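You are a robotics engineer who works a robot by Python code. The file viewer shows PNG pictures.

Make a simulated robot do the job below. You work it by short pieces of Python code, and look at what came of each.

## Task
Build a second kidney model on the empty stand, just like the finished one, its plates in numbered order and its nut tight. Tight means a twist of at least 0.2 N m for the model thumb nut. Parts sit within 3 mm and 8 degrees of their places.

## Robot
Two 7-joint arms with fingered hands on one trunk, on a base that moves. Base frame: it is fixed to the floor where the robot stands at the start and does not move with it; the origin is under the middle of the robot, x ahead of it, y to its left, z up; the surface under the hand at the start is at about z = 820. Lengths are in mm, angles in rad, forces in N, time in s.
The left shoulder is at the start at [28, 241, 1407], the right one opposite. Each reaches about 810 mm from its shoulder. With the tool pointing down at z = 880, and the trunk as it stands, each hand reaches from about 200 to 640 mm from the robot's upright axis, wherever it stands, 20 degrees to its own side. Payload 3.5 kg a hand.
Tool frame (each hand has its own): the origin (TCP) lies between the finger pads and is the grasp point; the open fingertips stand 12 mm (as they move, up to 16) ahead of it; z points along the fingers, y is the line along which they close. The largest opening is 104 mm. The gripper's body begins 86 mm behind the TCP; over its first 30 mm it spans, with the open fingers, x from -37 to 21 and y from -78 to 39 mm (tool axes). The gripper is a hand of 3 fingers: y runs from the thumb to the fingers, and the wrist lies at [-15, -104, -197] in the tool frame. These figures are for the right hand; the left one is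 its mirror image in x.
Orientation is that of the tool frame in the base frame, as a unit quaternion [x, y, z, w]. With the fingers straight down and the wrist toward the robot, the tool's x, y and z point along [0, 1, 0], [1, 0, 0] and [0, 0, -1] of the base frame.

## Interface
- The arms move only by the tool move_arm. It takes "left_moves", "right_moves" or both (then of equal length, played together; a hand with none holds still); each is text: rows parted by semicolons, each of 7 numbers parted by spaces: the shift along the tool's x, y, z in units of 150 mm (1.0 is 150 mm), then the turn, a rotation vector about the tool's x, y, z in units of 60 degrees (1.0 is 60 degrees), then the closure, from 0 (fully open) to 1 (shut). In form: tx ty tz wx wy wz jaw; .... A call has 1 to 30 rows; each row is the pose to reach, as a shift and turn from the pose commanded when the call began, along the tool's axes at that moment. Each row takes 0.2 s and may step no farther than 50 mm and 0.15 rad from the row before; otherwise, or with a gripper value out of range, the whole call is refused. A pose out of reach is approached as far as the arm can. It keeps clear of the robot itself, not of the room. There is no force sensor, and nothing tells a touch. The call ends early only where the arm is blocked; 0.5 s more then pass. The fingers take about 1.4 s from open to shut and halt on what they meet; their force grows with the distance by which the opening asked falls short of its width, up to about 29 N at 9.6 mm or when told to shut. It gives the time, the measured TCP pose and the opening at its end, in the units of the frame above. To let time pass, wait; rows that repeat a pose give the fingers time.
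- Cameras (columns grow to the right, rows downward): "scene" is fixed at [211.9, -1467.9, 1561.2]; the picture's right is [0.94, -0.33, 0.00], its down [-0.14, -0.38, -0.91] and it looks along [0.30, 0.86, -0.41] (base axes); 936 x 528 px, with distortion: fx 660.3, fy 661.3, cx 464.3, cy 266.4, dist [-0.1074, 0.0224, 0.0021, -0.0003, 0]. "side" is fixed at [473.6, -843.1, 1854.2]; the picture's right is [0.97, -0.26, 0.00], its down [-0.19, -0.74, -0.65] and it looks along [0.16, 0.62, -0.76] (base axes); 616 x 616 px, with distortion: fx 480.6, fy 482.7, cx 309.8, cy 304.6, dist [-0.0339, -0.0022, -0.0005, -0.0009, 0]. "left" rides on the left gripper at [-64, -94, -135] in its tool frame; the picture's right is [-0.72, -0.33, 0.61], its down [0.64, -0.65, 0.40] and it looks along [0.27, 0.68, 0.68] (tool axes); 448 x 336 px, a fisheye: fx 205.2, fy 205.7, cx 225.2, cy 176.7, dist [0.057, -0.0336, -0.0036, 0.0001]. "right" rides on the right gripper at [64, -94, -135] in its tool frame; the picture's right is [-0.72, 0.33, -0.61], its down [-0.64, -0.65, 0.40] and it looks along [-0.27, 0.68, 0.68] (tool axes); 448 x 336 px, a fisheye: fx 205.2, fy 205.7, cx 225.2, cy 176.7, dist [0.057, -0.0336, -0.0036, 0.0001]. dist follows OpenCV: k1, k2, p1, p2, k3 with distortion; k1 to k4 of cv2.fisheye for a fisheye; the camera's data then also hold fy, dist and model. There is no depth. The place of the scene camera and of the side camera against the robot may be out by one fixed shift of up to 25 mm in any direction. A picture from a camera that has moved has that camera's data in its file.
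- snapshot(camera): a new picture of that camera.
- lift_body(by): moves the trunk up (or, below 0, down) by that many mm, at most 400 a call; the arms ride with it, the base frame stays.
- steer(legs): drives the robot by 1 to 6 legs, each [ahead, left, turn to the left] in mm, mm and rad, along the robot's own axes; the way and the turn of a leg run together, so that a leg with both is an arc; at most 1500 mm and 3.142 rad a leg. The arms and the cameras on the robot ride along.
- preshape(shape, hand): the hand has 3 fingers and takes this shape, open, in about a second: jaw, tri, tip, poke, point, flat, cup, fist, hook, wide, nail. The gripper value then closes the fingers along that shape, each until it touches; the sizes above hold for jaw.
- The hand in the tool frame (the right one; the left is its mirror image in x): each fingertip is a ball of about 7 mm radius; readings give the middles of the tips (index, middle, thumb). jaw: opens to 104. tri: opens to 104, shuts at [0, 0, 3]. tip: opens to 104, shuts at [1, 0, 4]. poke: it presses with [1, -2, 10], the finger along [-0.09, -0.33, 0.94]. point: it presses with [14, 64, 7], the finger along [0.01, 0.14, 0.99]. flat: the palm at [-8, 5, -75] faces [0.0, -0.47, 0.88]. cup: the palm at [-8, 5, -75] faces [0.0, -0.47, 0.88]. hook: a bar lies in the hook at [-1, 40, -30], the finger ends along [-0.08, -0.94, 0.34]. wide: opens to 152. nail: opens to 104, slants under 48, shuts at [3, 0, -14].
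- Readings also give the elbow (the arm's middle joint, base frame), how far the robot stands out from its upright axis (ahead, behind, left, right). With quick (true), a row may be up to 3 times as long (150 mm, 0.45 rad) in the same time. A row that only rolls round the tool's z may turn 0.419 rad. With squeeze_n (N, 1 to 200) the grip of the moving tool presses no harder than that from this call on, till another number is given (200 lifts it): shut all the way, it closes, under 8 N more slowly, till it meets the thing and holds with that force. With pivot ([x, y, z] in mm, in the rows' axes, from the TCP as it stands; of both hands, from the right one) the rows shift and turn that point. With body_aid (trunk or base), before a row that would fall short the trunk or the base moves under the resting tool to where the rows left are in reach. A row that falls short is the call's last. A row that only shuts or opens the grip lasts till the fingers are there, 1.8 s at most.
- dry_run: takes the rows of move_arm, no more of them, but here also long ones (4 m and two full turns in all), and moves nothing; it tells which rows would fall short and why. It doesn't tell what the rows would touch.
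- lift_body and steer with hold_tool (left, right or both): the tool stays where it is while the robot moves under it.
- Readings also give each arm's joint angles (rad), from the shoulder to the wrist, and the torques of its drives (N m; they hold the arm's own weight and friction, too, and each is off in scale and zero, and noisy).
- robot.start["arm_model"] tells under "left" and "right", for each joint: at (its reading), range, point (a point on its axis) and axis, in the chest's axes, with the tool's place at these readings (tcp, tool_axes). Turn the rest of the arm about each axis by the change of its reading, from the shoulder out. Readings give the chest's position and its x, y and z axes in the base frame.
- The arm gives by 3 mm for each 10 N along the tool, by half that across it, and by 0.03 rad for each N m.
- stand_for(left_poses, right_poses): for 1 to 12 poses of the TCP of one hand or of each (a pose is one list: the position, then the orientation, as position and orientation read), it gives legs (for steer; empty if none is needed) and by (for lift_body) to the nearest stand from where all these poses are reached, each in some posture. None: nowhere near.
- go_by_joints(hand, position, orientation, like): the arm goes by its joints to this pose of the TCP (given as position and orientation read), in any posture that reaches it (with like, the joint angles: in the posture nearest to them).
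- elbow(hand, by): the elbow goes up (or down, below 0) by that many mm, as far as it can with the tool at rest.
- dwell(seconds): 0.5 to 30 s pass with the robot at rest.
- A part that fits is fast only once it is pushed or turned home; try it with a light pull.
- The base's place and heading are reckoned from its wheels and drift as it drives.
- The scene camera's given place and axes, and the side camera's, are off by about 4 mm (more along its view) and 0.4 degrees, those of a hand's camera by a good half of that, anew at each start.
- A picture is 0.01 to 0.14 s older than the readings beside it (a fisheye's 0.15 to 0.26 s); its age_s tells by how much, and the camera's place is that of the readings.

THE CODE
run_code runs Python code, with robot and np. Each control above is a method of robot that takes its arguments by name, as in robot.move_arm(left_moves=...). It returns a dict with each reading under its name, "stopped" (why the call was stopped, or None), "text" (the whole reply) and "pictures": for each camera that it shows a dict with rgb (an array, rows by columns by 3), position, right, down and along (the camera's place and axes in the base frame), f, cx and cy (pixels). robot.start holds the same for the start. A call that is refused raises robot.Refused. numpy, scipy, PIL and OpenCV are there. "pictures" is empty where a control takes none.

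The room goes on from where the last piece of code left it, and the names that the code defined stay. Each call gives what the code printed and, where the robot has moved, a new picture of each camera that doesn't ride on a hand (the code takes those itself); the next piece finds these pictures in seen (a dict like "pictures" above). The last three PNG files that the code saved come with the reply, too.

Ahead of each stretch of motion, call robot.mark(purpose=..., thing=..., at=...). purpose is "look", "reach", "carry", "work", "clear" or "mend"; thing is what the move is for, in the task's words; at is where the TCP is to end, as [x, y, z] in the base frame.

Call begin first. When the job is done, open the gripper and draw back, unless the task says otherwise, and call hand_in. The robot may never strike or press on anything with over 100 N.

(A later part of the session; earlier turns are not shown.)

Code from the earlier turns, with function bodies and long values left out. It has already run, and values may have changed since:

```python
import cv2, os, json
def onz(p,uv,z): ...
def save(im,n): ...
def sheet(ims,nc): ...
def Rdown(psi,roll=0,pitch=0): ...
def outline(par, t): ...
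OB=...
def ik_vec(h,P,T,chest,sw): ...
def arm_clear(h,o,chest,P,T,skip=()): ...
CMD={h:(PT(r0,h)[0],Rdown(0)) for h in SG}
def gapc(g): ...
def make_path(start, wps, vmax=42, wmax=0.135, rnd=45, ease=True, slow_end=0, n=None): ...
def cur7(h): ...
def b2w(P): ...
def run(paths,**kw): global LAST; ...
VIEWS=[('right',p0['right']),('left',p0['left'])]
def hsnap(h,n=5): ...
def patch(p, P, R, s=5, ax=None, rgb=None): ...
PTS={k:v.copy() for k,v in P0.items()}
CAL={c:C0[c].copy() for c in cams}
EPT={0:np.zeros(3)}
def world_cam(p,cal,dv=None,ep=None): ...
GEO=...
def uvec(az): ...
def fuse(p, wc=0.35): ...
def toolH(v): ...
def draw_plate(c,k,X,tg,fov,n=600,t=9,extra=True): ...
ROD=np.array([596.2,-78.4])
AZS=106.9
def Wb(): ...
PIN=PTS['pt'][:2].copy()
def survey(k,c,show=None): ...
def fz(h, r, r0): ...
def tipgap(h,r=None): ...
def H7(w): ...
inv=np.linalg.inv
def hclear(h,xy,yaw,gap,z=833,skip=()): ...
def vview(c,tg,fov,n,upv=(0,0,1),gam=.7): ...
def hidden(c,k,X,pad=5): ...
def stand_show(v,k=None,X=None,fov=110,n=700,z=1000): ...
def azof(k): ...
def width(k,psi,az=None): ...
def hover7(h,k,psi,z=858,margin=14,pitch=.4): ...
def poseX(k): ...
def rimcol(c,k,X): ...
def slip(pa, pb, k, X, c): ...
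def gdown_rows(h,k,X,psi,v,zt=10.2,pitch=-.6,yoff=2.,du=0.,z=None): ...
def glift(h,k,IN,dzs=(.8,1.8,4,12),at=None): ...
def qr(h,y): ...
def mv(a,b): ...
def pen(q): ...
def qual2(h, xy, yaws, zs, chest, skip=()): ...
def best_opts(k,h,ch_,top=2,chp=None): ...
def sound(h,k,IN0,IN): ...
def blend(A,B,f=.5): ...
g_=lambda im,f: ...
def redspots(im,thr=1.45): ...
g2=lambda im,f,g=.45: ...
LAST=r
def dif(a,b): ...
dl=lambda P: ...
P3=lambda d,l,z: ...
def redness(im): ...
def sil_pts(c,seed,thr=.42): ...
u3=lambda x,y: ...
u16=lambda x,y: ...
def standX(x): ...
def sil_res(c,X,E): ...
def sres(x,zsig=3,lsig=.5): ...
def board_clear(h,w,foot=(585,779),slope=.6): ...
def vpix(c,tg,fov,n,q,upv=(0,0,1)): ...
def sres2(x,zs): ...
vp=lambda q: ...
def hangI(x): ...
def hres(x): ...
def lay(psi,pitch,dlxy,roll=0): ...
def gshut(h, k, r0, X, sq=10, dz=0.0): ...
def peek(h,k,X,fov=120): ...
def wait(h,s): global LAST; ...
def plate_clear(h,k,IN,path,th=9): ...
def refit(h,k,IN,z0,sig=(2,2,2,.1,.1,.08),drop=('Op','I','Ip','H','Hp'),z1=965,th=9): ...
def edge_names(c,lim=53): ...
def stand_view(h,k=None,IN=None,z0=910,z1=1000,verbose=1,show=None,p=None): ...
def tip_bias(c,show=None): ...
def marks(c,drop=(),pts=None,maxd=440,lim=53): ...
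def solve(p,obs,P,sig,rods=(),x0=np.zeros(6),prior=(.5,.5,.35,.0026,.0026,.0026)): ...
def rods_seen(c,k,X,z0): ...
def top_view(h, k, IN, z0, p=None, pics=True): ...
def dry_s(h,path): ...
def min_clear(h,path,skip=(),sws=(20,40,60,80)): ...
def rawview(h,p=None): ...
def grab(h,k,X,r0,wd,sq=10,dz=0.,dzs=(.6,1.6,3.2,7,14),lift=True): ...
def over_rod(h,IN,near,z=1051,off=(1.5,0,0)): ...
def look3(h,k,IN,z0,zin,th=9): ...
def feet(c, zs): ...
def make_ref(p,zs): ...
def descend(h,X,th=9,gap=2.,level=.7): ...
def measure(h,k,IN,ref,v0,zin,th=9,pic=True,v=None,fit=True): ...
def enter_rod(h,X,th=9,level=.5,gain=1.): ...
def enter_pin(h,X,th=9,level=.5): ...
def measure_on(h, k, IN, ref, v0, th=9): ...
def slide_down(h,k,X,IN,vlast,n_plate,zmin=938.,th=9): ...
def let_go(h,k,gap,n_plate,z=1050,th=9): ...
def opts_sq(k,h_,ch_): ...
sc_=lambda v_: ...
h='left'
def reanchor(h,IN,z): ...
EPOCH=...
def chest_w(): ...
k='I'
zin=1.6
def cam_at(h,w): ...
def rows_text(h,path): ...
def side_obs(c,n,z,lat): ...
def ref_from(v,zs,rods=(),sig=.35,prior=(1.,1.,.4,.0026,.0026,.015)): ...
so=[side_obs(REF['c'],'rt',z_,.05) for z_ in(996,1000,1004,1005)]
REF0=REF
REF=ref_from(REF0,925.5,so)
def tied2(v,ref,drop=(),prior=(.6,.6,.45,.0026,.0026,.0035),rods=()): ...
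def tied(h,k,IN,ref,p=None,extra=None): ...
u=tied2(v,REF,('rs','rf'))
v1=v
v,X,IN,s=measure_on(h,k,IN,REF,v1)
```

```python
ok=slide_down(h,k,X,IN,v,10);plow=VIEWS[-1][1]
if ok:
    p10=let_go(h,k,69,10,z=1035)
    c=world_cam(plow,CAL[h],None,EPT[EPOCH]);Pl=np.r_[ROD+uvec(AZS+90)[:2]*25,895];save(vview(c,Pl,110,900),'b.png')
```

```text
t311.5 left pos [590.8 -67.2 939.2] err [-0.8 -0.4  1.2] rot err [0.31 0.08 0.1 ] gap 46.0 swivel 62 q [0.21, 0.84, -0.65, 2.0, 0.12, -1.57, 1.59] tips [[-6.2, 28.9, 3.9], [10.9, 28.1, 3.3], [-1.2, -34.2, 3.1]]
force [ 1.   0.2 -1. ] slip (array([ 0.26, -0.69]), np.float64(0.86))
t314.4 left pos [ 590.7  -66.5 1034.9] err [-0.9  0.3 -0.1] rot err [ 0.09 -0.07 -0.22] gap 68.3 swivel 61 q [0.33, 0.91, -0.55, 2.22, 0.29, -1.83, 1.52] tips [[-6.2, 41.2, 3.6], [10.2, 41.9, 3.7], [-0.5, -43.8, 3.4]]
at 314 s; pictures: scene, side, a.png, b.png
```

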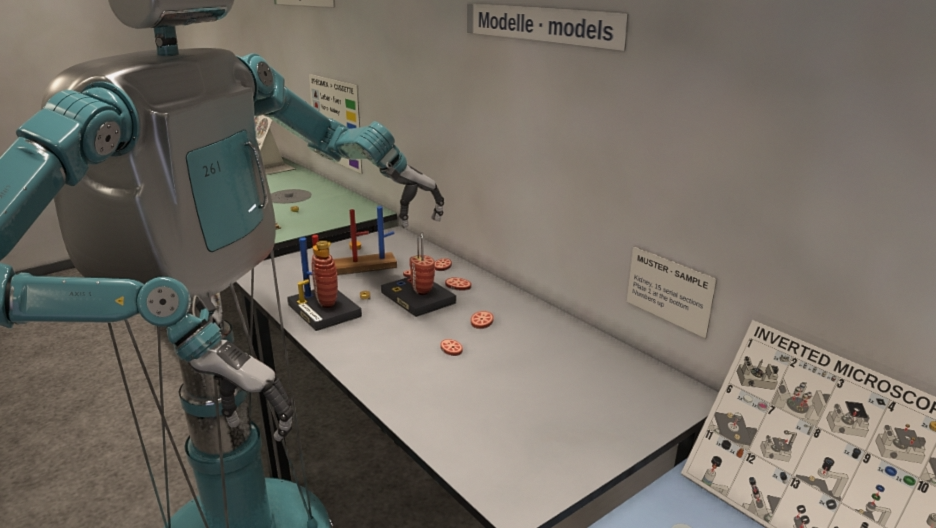

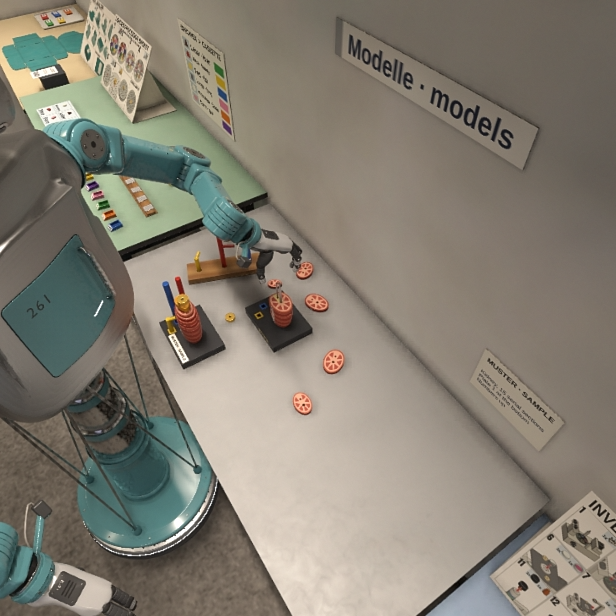

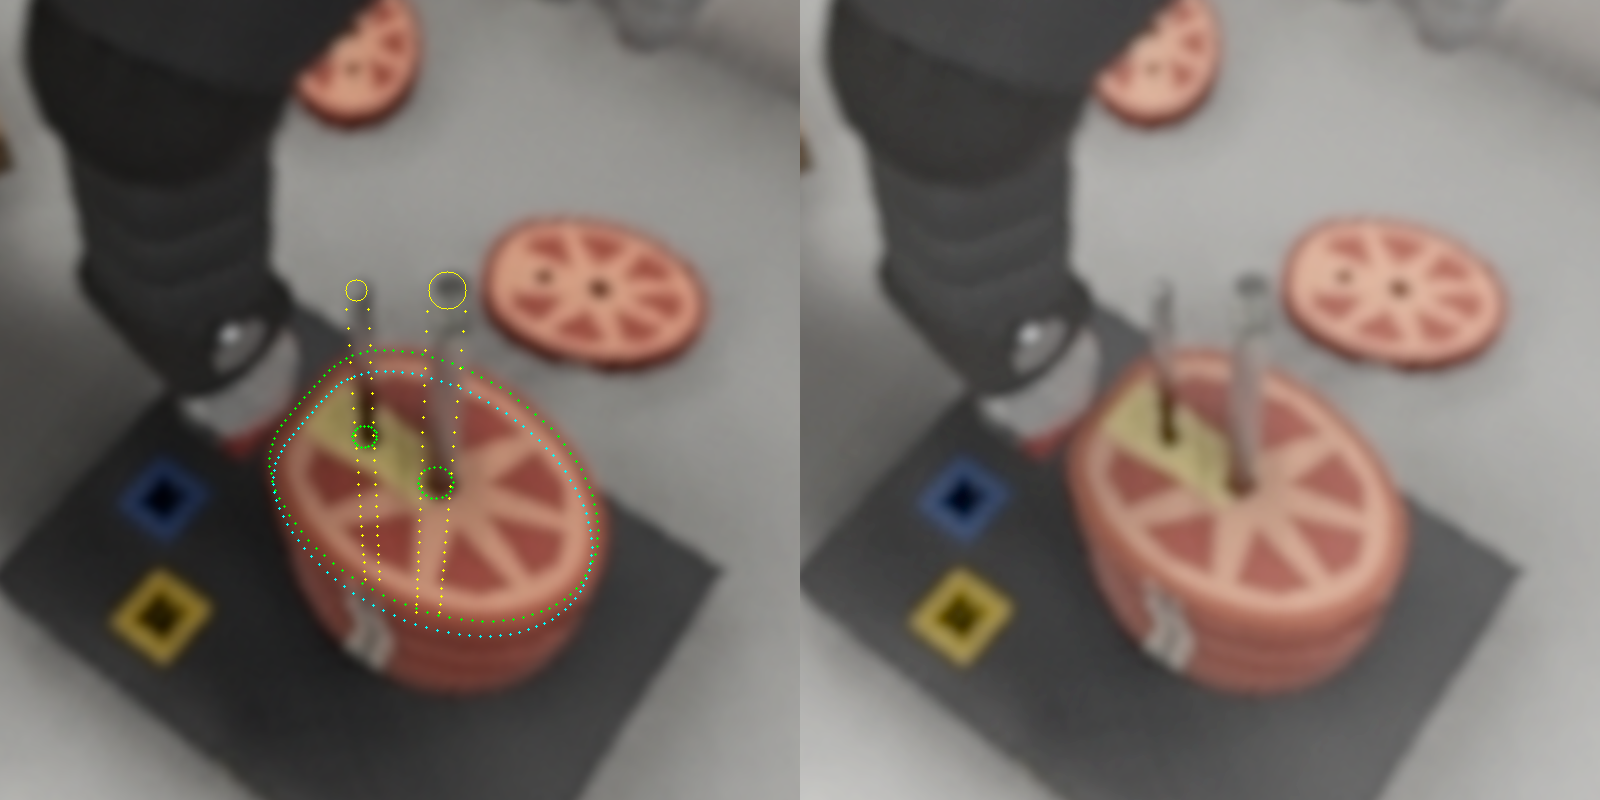

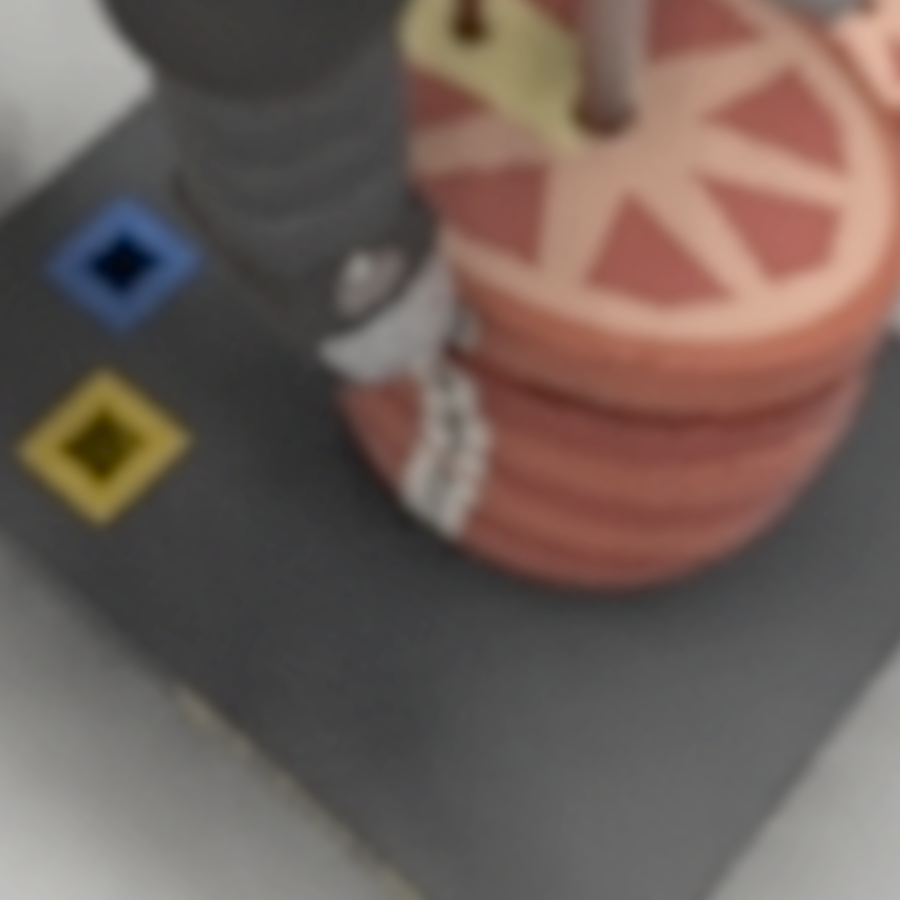

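```python
c=world_cam(plow,CAL[h],None,EPT[EPOCH]);uu=uvec(AZS);vv=uvec(AZS+90)
im,U,V,Xp=patch(c,np.r_[ROD,900]+vv*25.5,38,12,[-uu,np.array([0,0,1.])]);im=np.clip(im[::-1],0,255).astype(np.uint8)
g=cv2.GaussianBlur(im.astype(np.float32),(0,0),14);save(np.clip(im+1.5*(im-g),0,255).astype(np.uint8),'a.png')
OB['stack']=((*ROD,850),(*ROD,900),37)
def options(k,rels=(-90,90,180,0),zs=(832,900,1040),zp=(955,1055),gap=None):
    for rel in rels:
        yaw=azof(k)+rel;out=[]
        for xy,zz,y2,sk,g in((PTS[k][:2]+uvec(azof(k))[:2]*GEO[k][2],zs,yaw,(),gap or width(k,yaw)+11),(ROD,zp,rel+AZS,('rod','pin','stack'),60)):
            for z in zz:
                P=np.array([[*xy,z]]);T=np.array([Rdown(y2)]);o=ik_vec(h,P,T,chest_w(),np.radians([40,60,80]));cl,ct=arm_clear(h,o,chest_w(),P,T,sk);hc=hclear(h,xy,y2,g,z,sk)
                print(' yaw',round((y2+180)%360-180),z,'d',o['d'].round(0),'mar',o['mar'].round(2)[0],'cl',cl.round(0)[0],'tors',ct.round(0)[0],'q7 %.2f'%o['q'][0,1,6],'hand %d %s'%hc)
        print()
k='C';print(PTS[k],azof(k),GEO[k]);options(k)
```

```text
[711.402 -18.601 829.652] 128.27828140115284 (72, 52, 1.8, 0)
 yaw 38 832 d [518.] mar [0.75 0.75 0.79] cl [12. 16. 21.] tors [145. 182. 210.] q7 1.71 hand -24 rod
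 yaw 38 900 d [477.] mar [0.53 0.54 0.61] cl [59. 67. 75.] tors [162. 207. 238.] q7 1.66 hand 26 rod
 yaw 38 1040 d [415.] mar [0.14 0.2  0.32] cl [108. 145. 180.] tors [196. 243. 273.] q7 1.58 hand 50 wall
 yaw 18 955 d [357.] mar [0.33 0.34 0.4 ] cl [ 92. 111. 149.] tors [149. 174. 175.] q7 1.60 hand 99 stand
 yaw 18 1055 d [308.] mar [0.01 0.08 0.21] cl [ 97. 133. 204.] tors [162. 172. 172.] q7 1.56 hand 176 wall

 yaw -142 832 d [656.] mar [-1. -1. -1.] cl [21. 21. 21.] tors [201. 201. 201.] q7 -2.48 hand -46 wall
 yaw -142 900 d [624.] mar [-1. -1. -1.] cl [18. 18. 18.] tors [213. 213. 213.] q7 -2.44 hand -46 wall
 yaw -142 1040 d [578.] mar [0.05 0.13 0.21] cl [14. 13. 13.] tors [235. 241. 245.] q7 -2.21 hand -46 wall
 yaw -162 955 d [518.] mar [0.01 0.2  0.39] cl [126. 121. 116.] tors [189. 220. 243.] q7 -2.06 hand 79 wall
 yaw -162 1055 d [486.] mar [-0.16  0.06  0.29] cl [122. 117. 113.] tors [212. 245. 266.] q7 -1.85 hand 79 wall

 yaw -52 832 d [538.] mar [0.95 0.95 0.95] cl [65. 65. 72.] tors [177. 207. 232.] q7 -0.82 hand 38 stand
 yaw -52 900 d [499.] mar [0.99 1.18 1.23] cl [ 89.  98. 112.] tors [191. 230. 260.] q7 -0.56 hand 64 stand
 yaw -52 1040 d [440.] mar [0.67 0.88 0.88] cl [115. 124. 120.] tors [225. 267. 295.] q7 -0.29 hand 70 wall
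 yaw -72 955 d [402.] mar [0.69 0.69 0.69] cl [107. 125. 156.] tors [183. 236. 236.] q7 -0.51 hand 99 stand
 yaw -72 1055 d [359.] mar [0.5 0.5 0.5] cl [111. 160. 193.] tors [211. 233. 233.] q7 -0.33 hand 167 wall

 yaw 128 832 d [639.] mar [-1. -1. -1.] cl [61. 61. 61.] tors [167. 167. 167.] q7 2.68 hand -5 wall
 yaw 128 900 d [606.] mar [-1. -1. -1.] cl [90. 90. 90.] tors [179. 179. 179.] q7 2.64 hand -5 wall
 yaw 128 1040 d [559.] mar [-0.24 -0.16 -0.04] cl [85. 82. 80.] tors [205. 220. 230.] q7 2.79 hand -5 wall
 yaw 108 955 d [484.] mar [-0.3  -0.17 -0.14] cl [104. 158. 199.] tors [154. 194. 221.] q7 2.99 hand 99 stand
 yaw 108 1055 d [449.] mar [-0.57 -0.4  -0.16] cl [140. 185. 196.] tors [177. 218. 243.] q7 3.10 hand 151 wall
at 314 s; pictures: a.png
```

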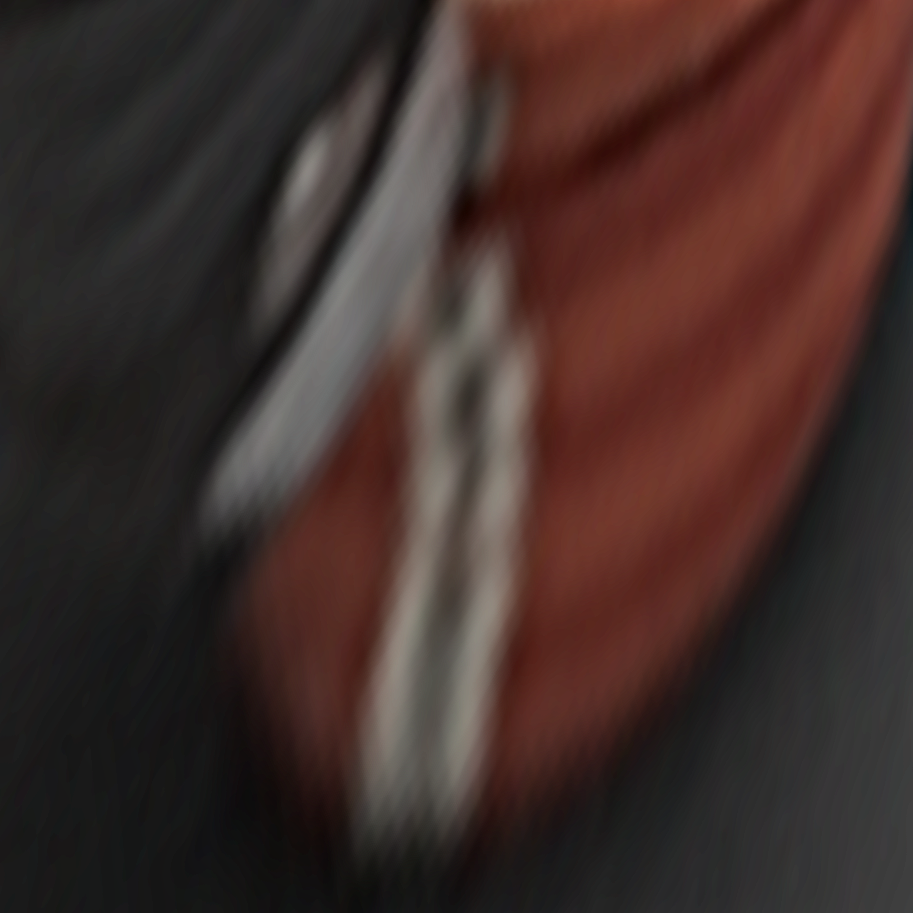

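```python
psi=azof(k)-180;HL=hover7(h,k,psi,z=854,margin=14,pitch=-.6);w0=cur7(h);print(HL)
path=make_path(w0,[[660,-30,1035,-30,0,-.6,HL[6]],[*HL[:2],950,*HL[3:]],HL],slow_end=4);print(len(path),d:=dry_s(h,path));m=min_clear(h,path)
if m>18 and d.startswith('every'):
    robot.mark(purpose='reach',thing='plate 11',at=[float(x) for x in (*HL[:2],831.5)])
    r=run({h:path});v=rawview(h);print(toolH(v)[:3,3]-b2w(CMD[h][0]))
    save(sheet([draw_plate(v['c'],k,poseX(k),PTS[k],130,700,extra=False),vview(v['c'],PTS[k],130,700)],2),'a.png');save(cv2.resize(v['p']['rgb'],None,fx=2,fy=2,interpolation=cv2.INTER_CUBIC),'b.png')
```

```text
[701.103  -7.687 854.    -51.251   0.     -0.6     0.173]
14 every row is in reach
hand 25 rod at row 2; arm 47 at row 0; torso 178
t317.6 left pos [701.5  -8.6 855.1] err [ 0.4 -0.9  1.1] rot err [ 0.26 -0.06  0.04] gap 86.8 swivel 80 q [0.34, 0.92, -0.63, 1.12, 1.49, -0.53, -0.65] tips [[-6.7, 50.4, 4.5], [10.6, 49.4, 3.7], [-0.4, -51.1, 3.2]]
[ 0.303 -0.577  0.518]
at 318 s; pictures: scene, side, a.png, b.png
```

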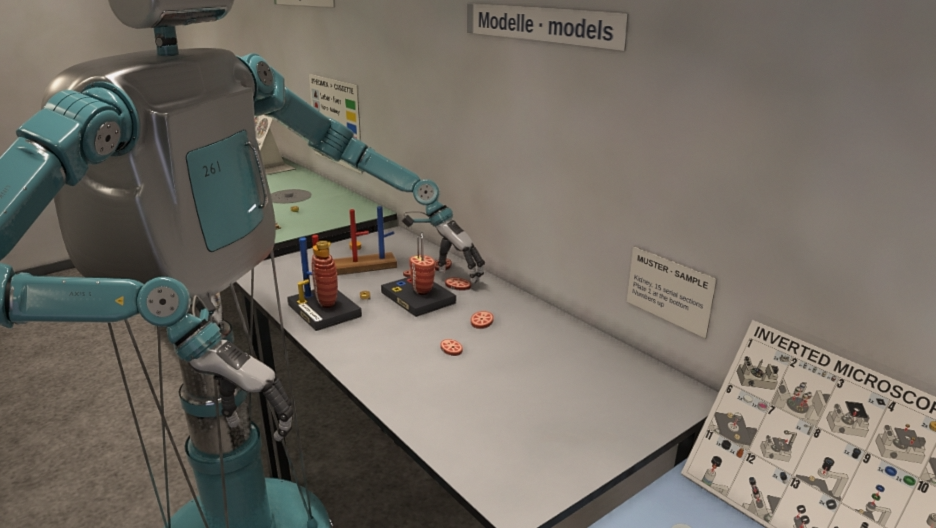

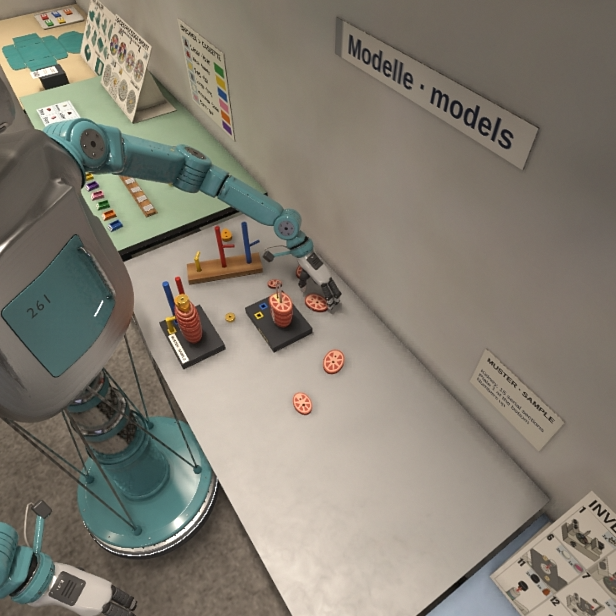

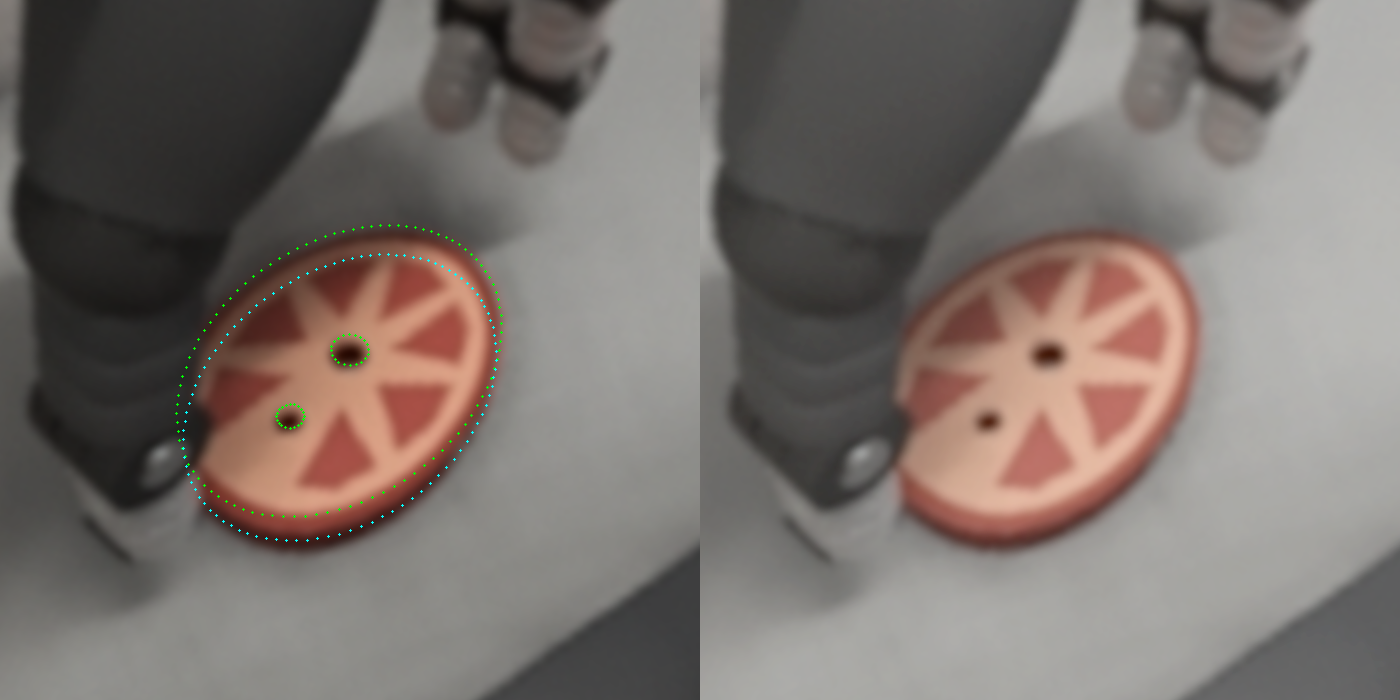

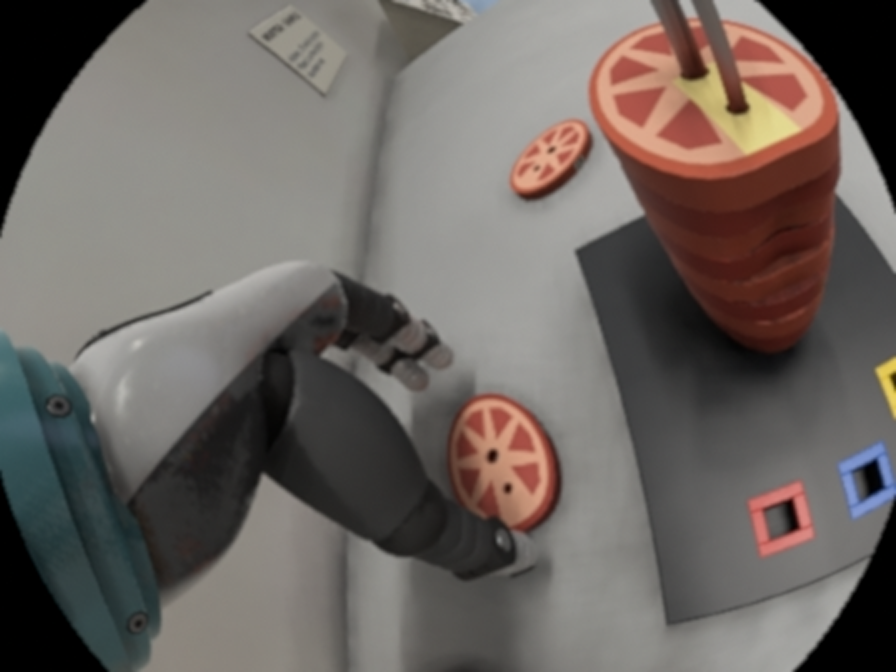

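```python
vC_hover=v;g0=GEO[k];sh=[];X=survey(k,v['c'],sh);save(sheet(sh,2),'b.png');print(rimcol(v['c'],k,X))
psi=np.degrees(np.arctan2(X[1,0],X[0,0]))-180;print(psi,width(k,psi))
rows=gdown_rows(h,k,X,psi,v,zt=10.2);rows[:,6]=gapc(width(k,psi)+11);print(rows.round(2));m=min_clear(h,rows);print(d:=dry_s(h,rows))
# where the finger pair and the thumb meet the rim
t=np.linspace(0,6.283,3600);ol=outline((0,0,0,GEO[k][0]/2,GEO[k][1]/2,GEO[k][2],GEO[k][3]),t)
def contacts(w,X,k):
    J=inv(Wb()@H7(w))@X;t=np.linspace(0,6.283,3600);ol=outline((0,0,0,GEO[k][0]/2,GEO[k][1]/2,GEO[k][2],GEO[k][3]),t);Q=(np.c_[ol,0*t,0*t+1]@J.T)[:,:2];out=[]
    for x,s in((-6,1),(11,1),(0,-1)):
        m=np.abs(Q[:,0]-x)<7;yy=s*Q[m,1]+np.sqrt(49-(Q[m,0]-x)**2);i=yy.argmax();out.append((round(s*yy[i],1),round(np.degrees(np.arcsin((x-Q[m,0][i])/7)),0)))
    return out
print(contacts(rows[-1],X,k))
```

```text
C spacing 17.97 az 128.0 [710.29 -18.02 829.65] size [71.6 51.3  1.7  0. ] err 0.31 n 59
(array([102.,  46.,  40.], dtype=float32), np.float32(0.45), np.float32(0.39), 4.3)
-51.98837651295537 71.59336669669747
[[700.98  -8.3  847.42 -53.52   0.    -0.6    0.21]
 [700.98  -8.3  840.48 -53.52   0.    -0.6    0.21]
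 [700.98  -8.3  833.98 -53.52   0.    -0.6    0.21]
 [700.98  -8.3  831.48 -53.52   0.    -0.6    0.21]
 [700.98  -8.3  830.48 -53.52   0.    -0.6    0.21]]
hand 38 stand at row 4; arm 63 at row 4; torso 230
every row is in reach
[(np.float64(40.1), np.float64(-17.0)), (np.float64(39.6), np.float64(21.0)), (np.float64(-44.3), np.float64(-1.0))]
at 318 s; pictures: scene, side, b.png
```

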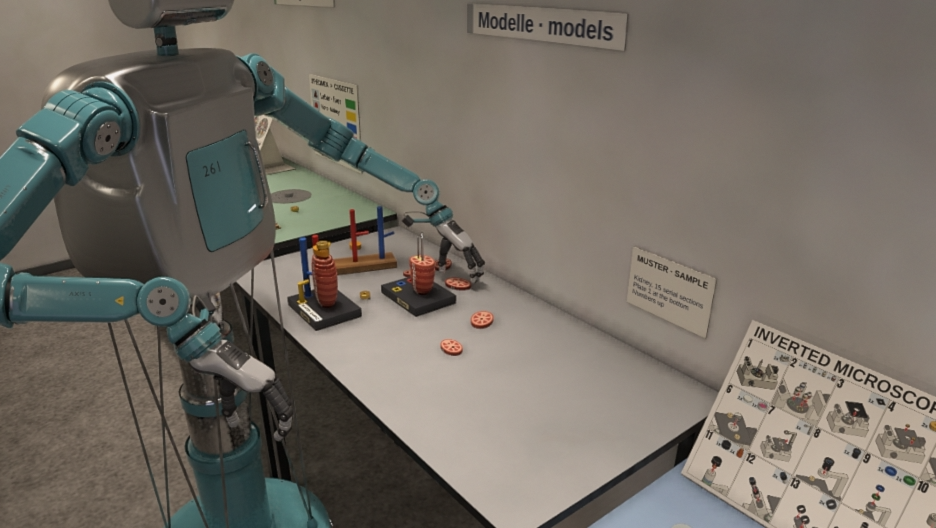

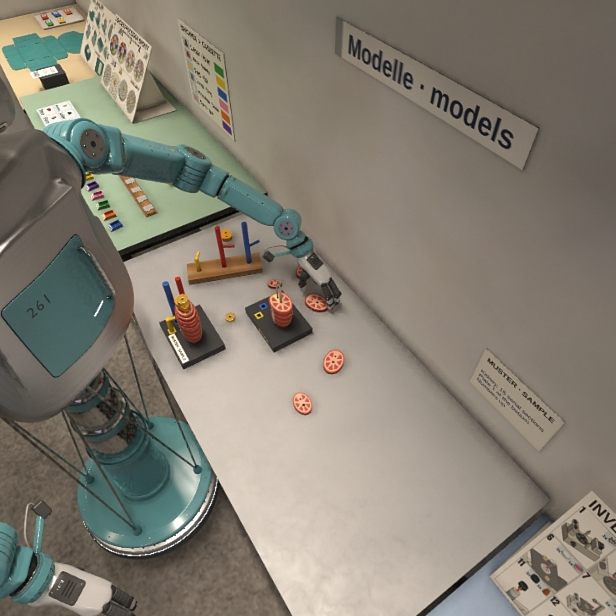

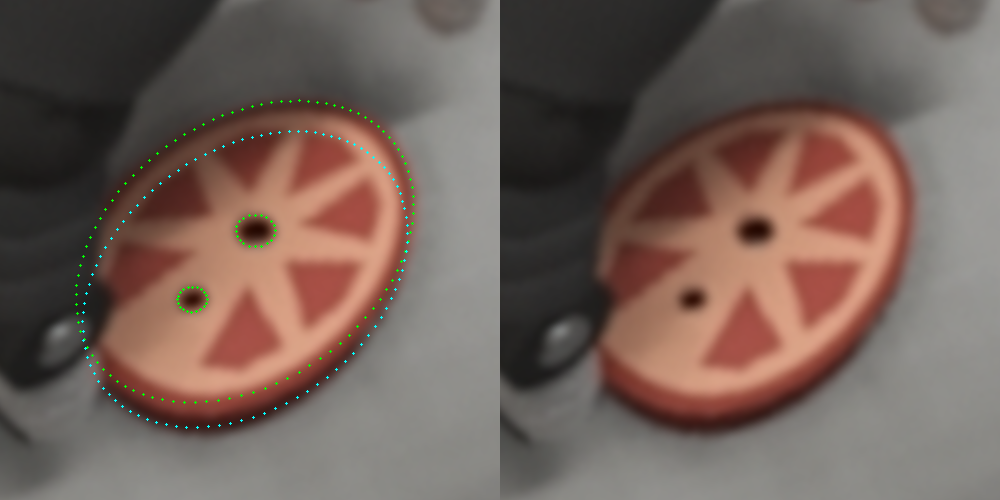

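```python
rows[:,2]+=.2
r0=LAST;r=run({h:rows});F=fz(h,r,r0);print('force',F);p=peek(h,k,X)
```

```text
t318.8 left pos [700.4  -9.8 831.8] err [-0.6 -1.5  1.1] rot err [-0.1  -0.08 -0.23] gap 84.1 swivel 76 q [0.36, 0.83, -0.59, 0.97, 1.6, -0.56, -0.88] tips [[-5.4, 48.5, 3.6], [11.4, 47.9, 4.3], [-0.1, -48.8, 3.1]]
force [1.  0.4 0.9]
at 319 s; pictures: scene, side, a.png
```

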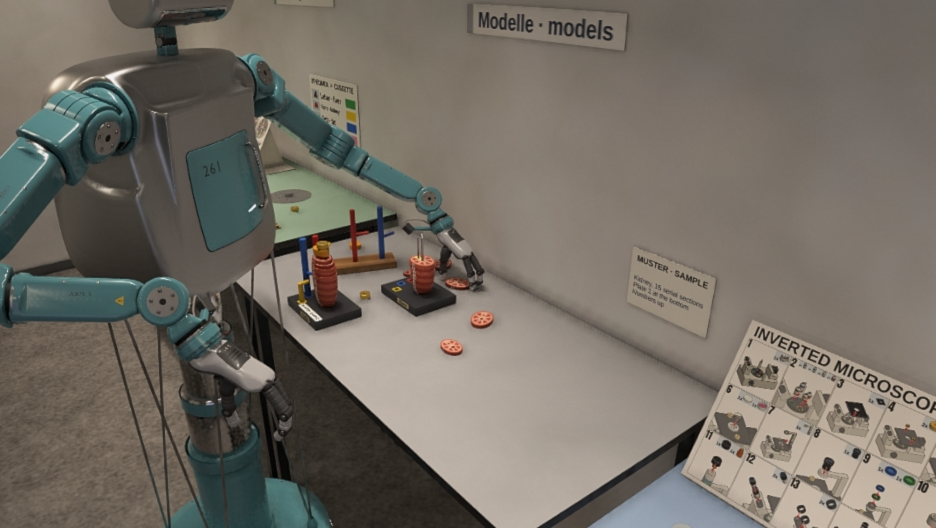

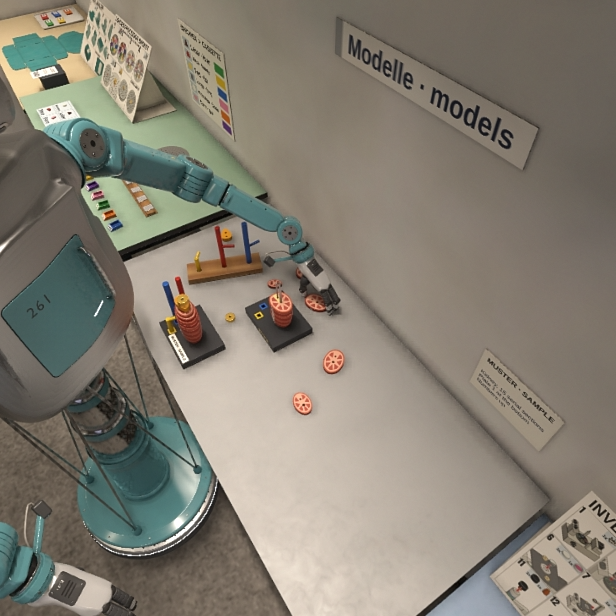

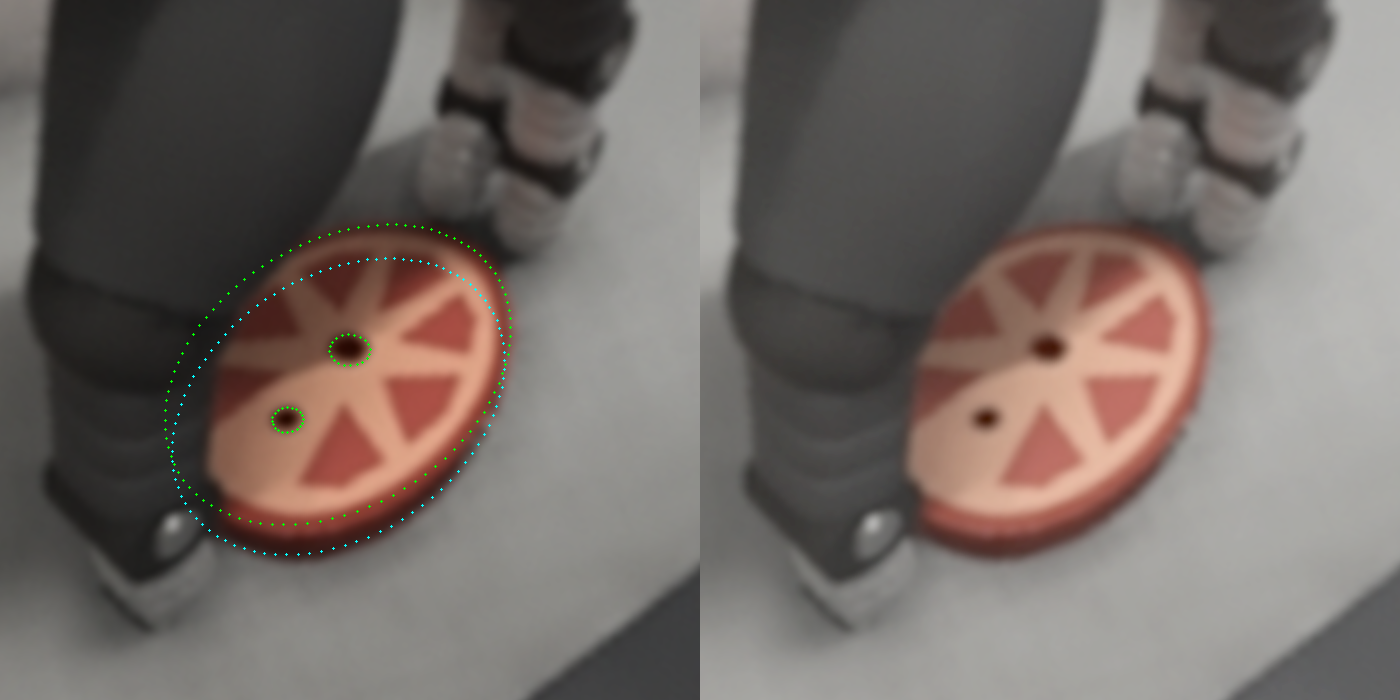

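```python
IN,ok=grab(h,k,X,r0,70.2)
```

```text
t319.5 left pos [700.1  -9.7 831.9] err [-0.9 -1.4  1.2] rot err [-0.13  0.03 -0.12] gap 73.0 swivel 76 q [0.36, 0.83, -0.59, 0.97, 1.6, -0.56, -0.88] tips [[-6.0, 42.5, 3.8], [10.8, 42.2, 3.3], [0.3, -43.6, 2.5]]
t 320.4 opening 67.0 tip gap 68.4 [[-5.6, 40.4, 3.8], [11.9, 41.6, 4.4], [-0.3, -41.4, 3.2]]
force [ 2.  -0.6  0.3] sink 1.8
shift [-1.88  0.08  0.52] +- [0.14 0.09 0.19] turn [ 0.    0.   -0.07] +- [0.   0.   0.11] rms [(2277, 0.52)]
in hand [2.02 1.83 1.5 ] yaw -178.1 tilt [-0.   0.6] | tips from rim [5.9, 7.4, 5.8] above top [-1.9 -2.5 -2.2] holes px [[228.85, 220.32], [236.9, 237.41]]
NOT lifting
at 320 s; pictures: scene, side, a.png
```

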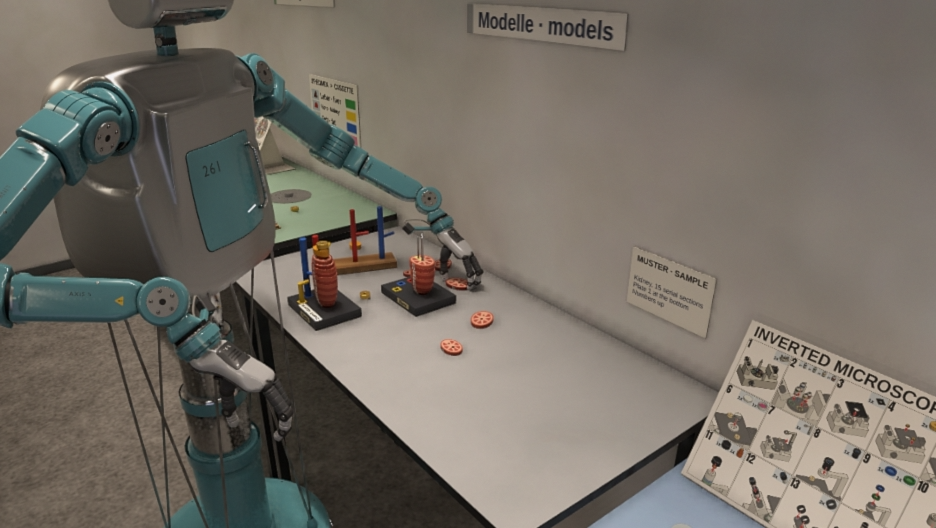

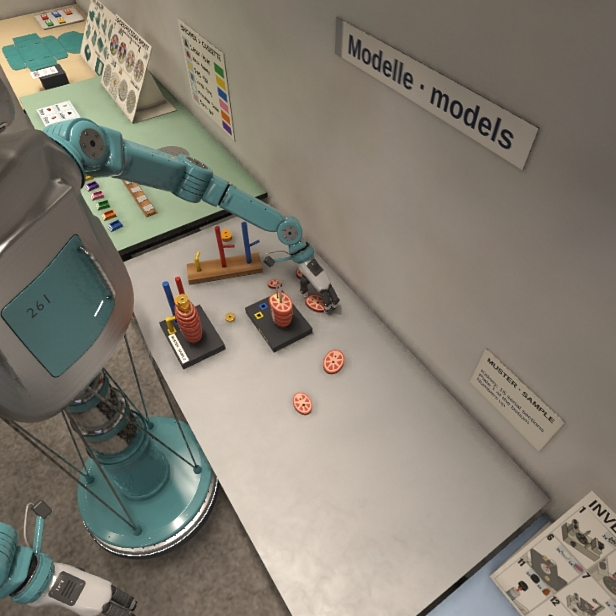

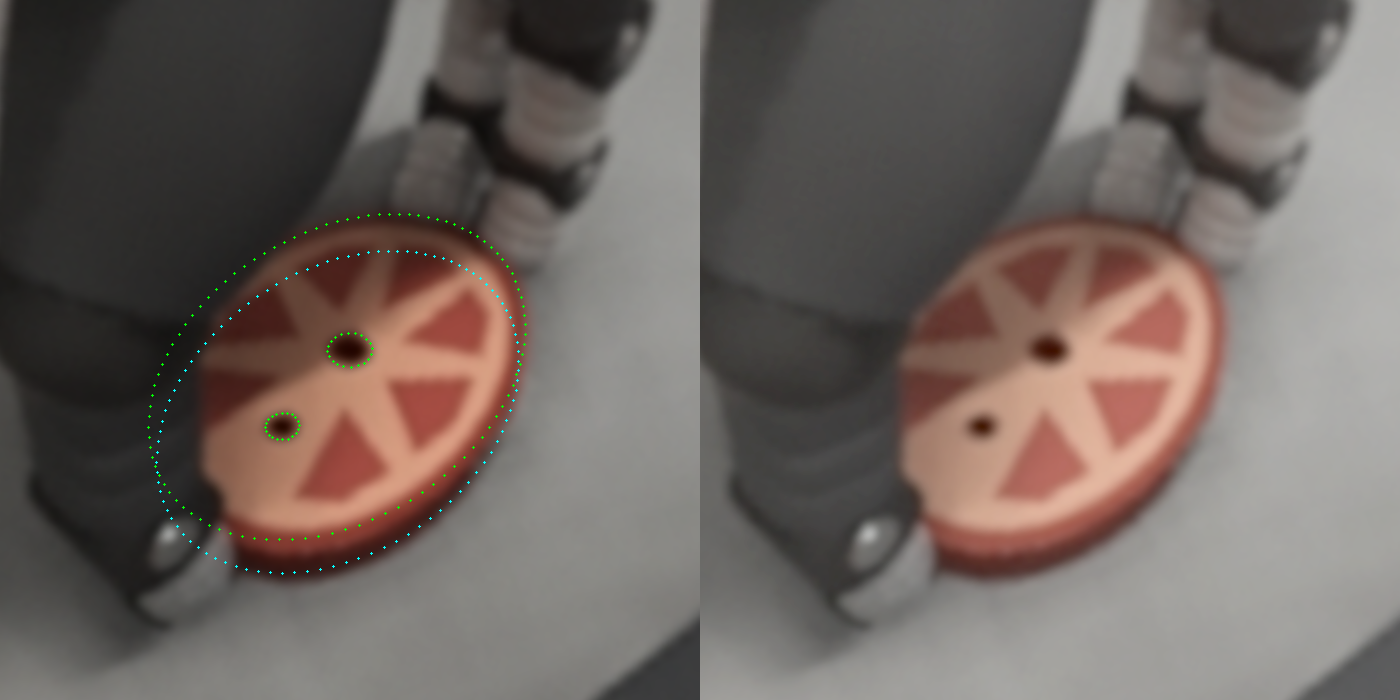

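```python
pa=VIEWS[-1][1];r=wait(h,.5);IN0=IN;pa2=fuse(hsnap(h));c=world_cam(pa,CAL[h],None,EPT[EPOCH]);print(slip(pa,pa2,k,Wb()@pa['tool']@IN,c));t0=np.array(LAST[h+'_fingertips'])
if 70.2-tipgap(h)>1.5:
    IN=glift(h,k,IN0,dzs=(.6,1.6,3.2,7,14));pb=VIEWS[-1][1];c=world_cam(pb,CAL[h],None,EPT[EPOCH]);print(slip(pa2,pb,k,Wb()@pb['tool']@IN,c),np.array(LAST[h+'_fingertips'])-t0)
```

```text
t 320.9 opening 66.5 tip gap 67.9 [[-5.6, 40.4, 3.8], [10.9, 40.6, 4.1], [-0.3, -41.4, 3.2]]
(array([0.14, 0.1 ]), np.float64(0.99))
t322.4 left pos [699.6 -10.1 845.7] err [-1.4 -1.8  1. ] rot err [-0.13  0.03 -0.23] gap 66.5 swivel 78 q [0.35, 0.88, -0.61, 1.06, 1.56, -0.56, -0.79] tips [[-5.6, 40.4, 3.8], [10.9, 40.6, 4.1], [-0.3, -41.4, 3.2]]
tip gap 67.9
shift [0.76 0.38 0.69] +- [0.26 0.16 0.36] turn [-0.44  0.18  0.1 ] +- [0.3  0.28 0.14] rms [(2269, 0.51)]
in hand [1.61 1.09 0.8 ] yaw -178.0 tilt [-0.4  0.4] | tips from rim [6.5, 7.0, 5.0] above top [-2.6 -3.1 -2.7] holes px [[229.0, 220.52], [237.18, 237.73]]
(array([0.08, 0.02]), np.float64(1.0)) [[0. 0. 0.]
 [0. 0. 0.]
 [0. 0. 0.]]
at 322 s; pictures: scene, side, a.png
```

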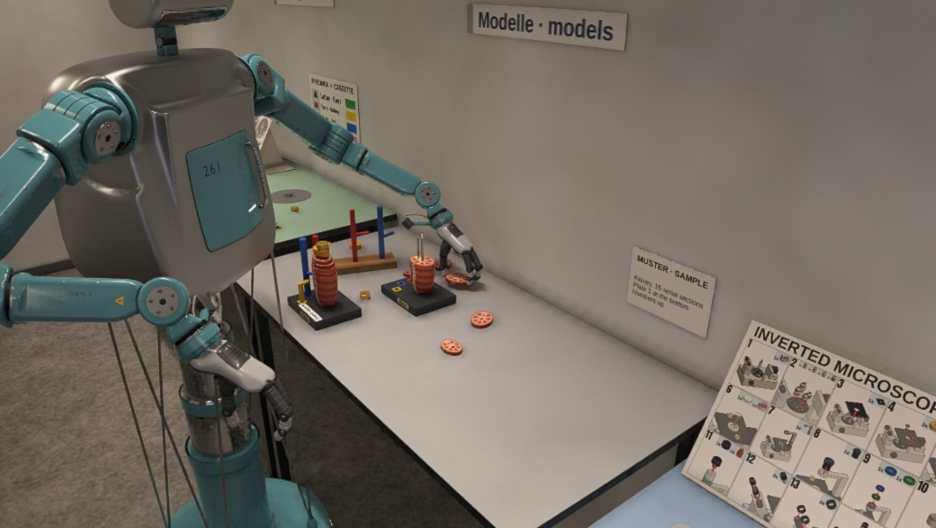

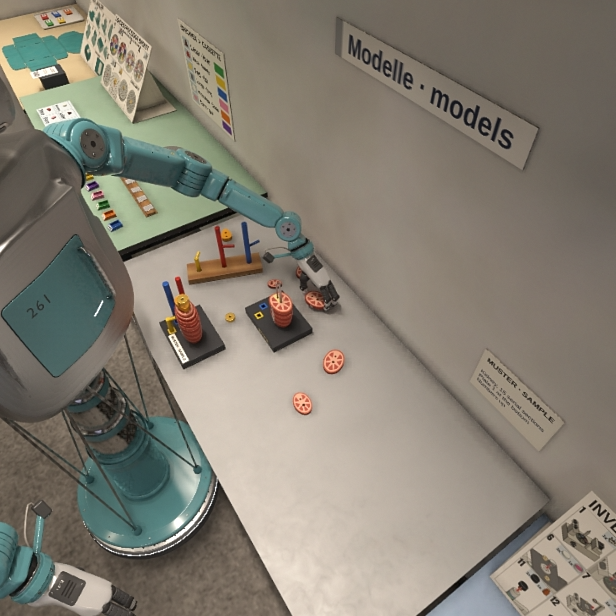

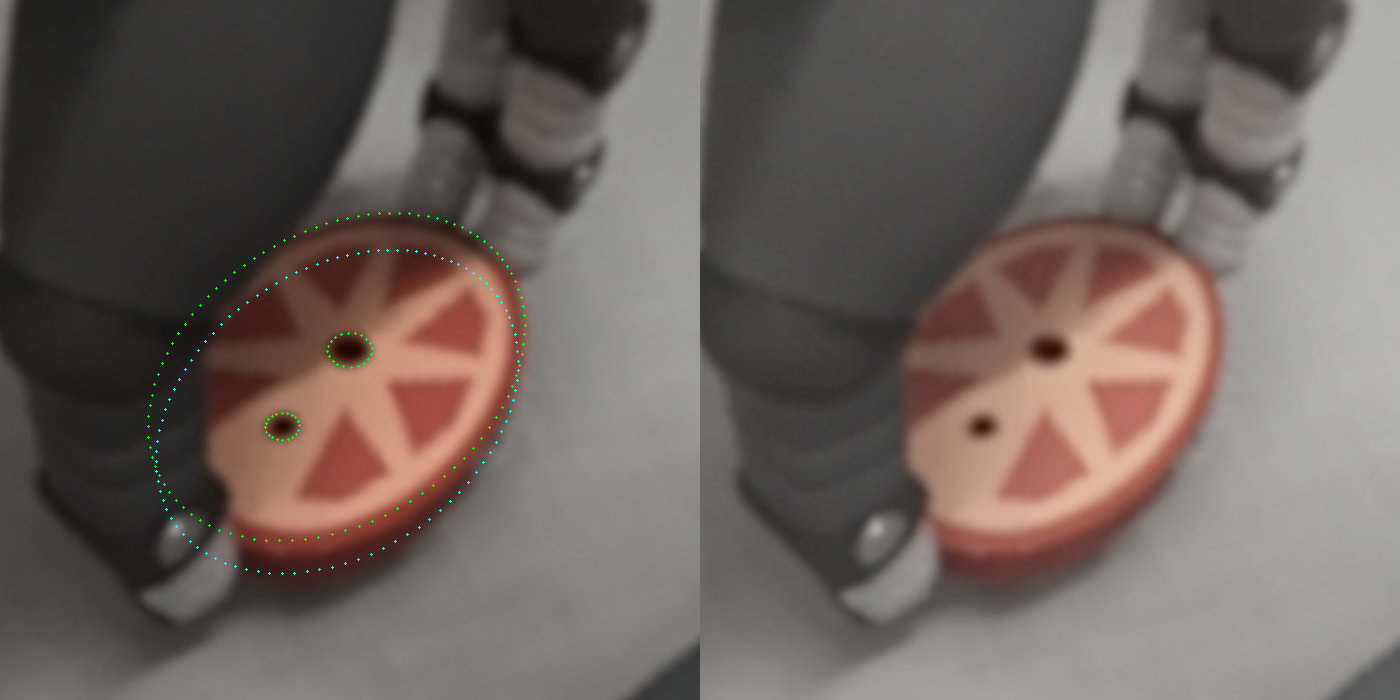

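```python
zin=1.6;vprev=rawview(h);IN=reanchor(h,IN,zin)
def look_pose(h,k,IN,near,z=1045,pad=4.,extra=1.):
    t0_=over_rod(h,IN,near,z=z,off=(0,0,0));c=cam_at(h,t0_);a=np.r_[ROD-c['position'][:2],0];a/=np.linalg.norm(a)
    for off in range(0,40):
        tg=over_rod(h,IN,near,z=z,off=-a*off)
        if not [n for n in hidden(cam_at(h,tg),k,Wb()@H7(tg)@IN,pad) if n in('rt','pt')]: break
    print('offset',off+extra);return over_rod(h,IN,near,z=z,off=-a*(off+extra))
tg=look_pose(h,k,IN,-72);print(tg.round(1));w0=cur7(h)
path=make_path(w0,[[w0[0],w0[1],940,w0[3],0,-.6,1],[680,-40,1040,-62,0,-.3,1],tg],vmax=36,wmax=.12,slow_end=5);print(len(path),d:=dry_s(h,path));m=min_clear(h,path);print(plate_clear(h,k,IN,path))
if m>18 and d.startswith('every'):
    r=run({h:path});print(tipgap(h));p=fuse(hsnap(h));c=world_cam(p,CAL[h],None,EPT[EPOCH]);X=Wb()@p['tool']@IN
    print(slip(vprev['p'],p,k,toolH(vprev)@IN,vprev['c']))
    v=top_view(h,k,IN,943,p=p);save(sheet([stand_show(v,k,X,110,800,985),vview(v['c'],np.r_[(ROD+PIN)/2,985],110,800),np.vstack(v['sh'])],3)[:,:1900],'a.png')
```

```text
offset 21.0
[ 603.7  -81.9 1046.6  -73.6   -0.4   -0.4    1. ]
12 every row is in reach
hand 30 rod at row 11; arm 72 at row 0; torso 243
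['26tab', '48sta', '65sta', '67sta', '75sta', '76rod', '59rod', '42rod', '29rod', '27rod', '28rod', '28rod']
t325.2 left pos [ 603.2  -81.5 1047.9] err [-0.5  0.4  1.3] rot err [ 0.06 -0.14 -0.15] gap 65.9 swivel 86 q [0.39, 1.32, -0.6, 1.93, 1.45, -0.81, -0.29] tips [[-6.9, 39.5, 3.5], [12.6, 40.8, 4.6], [-0.3, -41.4, 3.2]]
67.6
(array([-0.86,  0.04]), np.float64(0.95))
rt [-0.52 -1.05] misfit 0.11 
pt [-0.5 -1. ] misfit 0.13 
dv [ 0.63 -0.82  0.36] [-0.06  0.18  0.05] {'bs': [-0.4, 0.2], 'rs': [-0.6, 0.1]} n 5 0
at 325 s; pictures: scene, side, a.png
```

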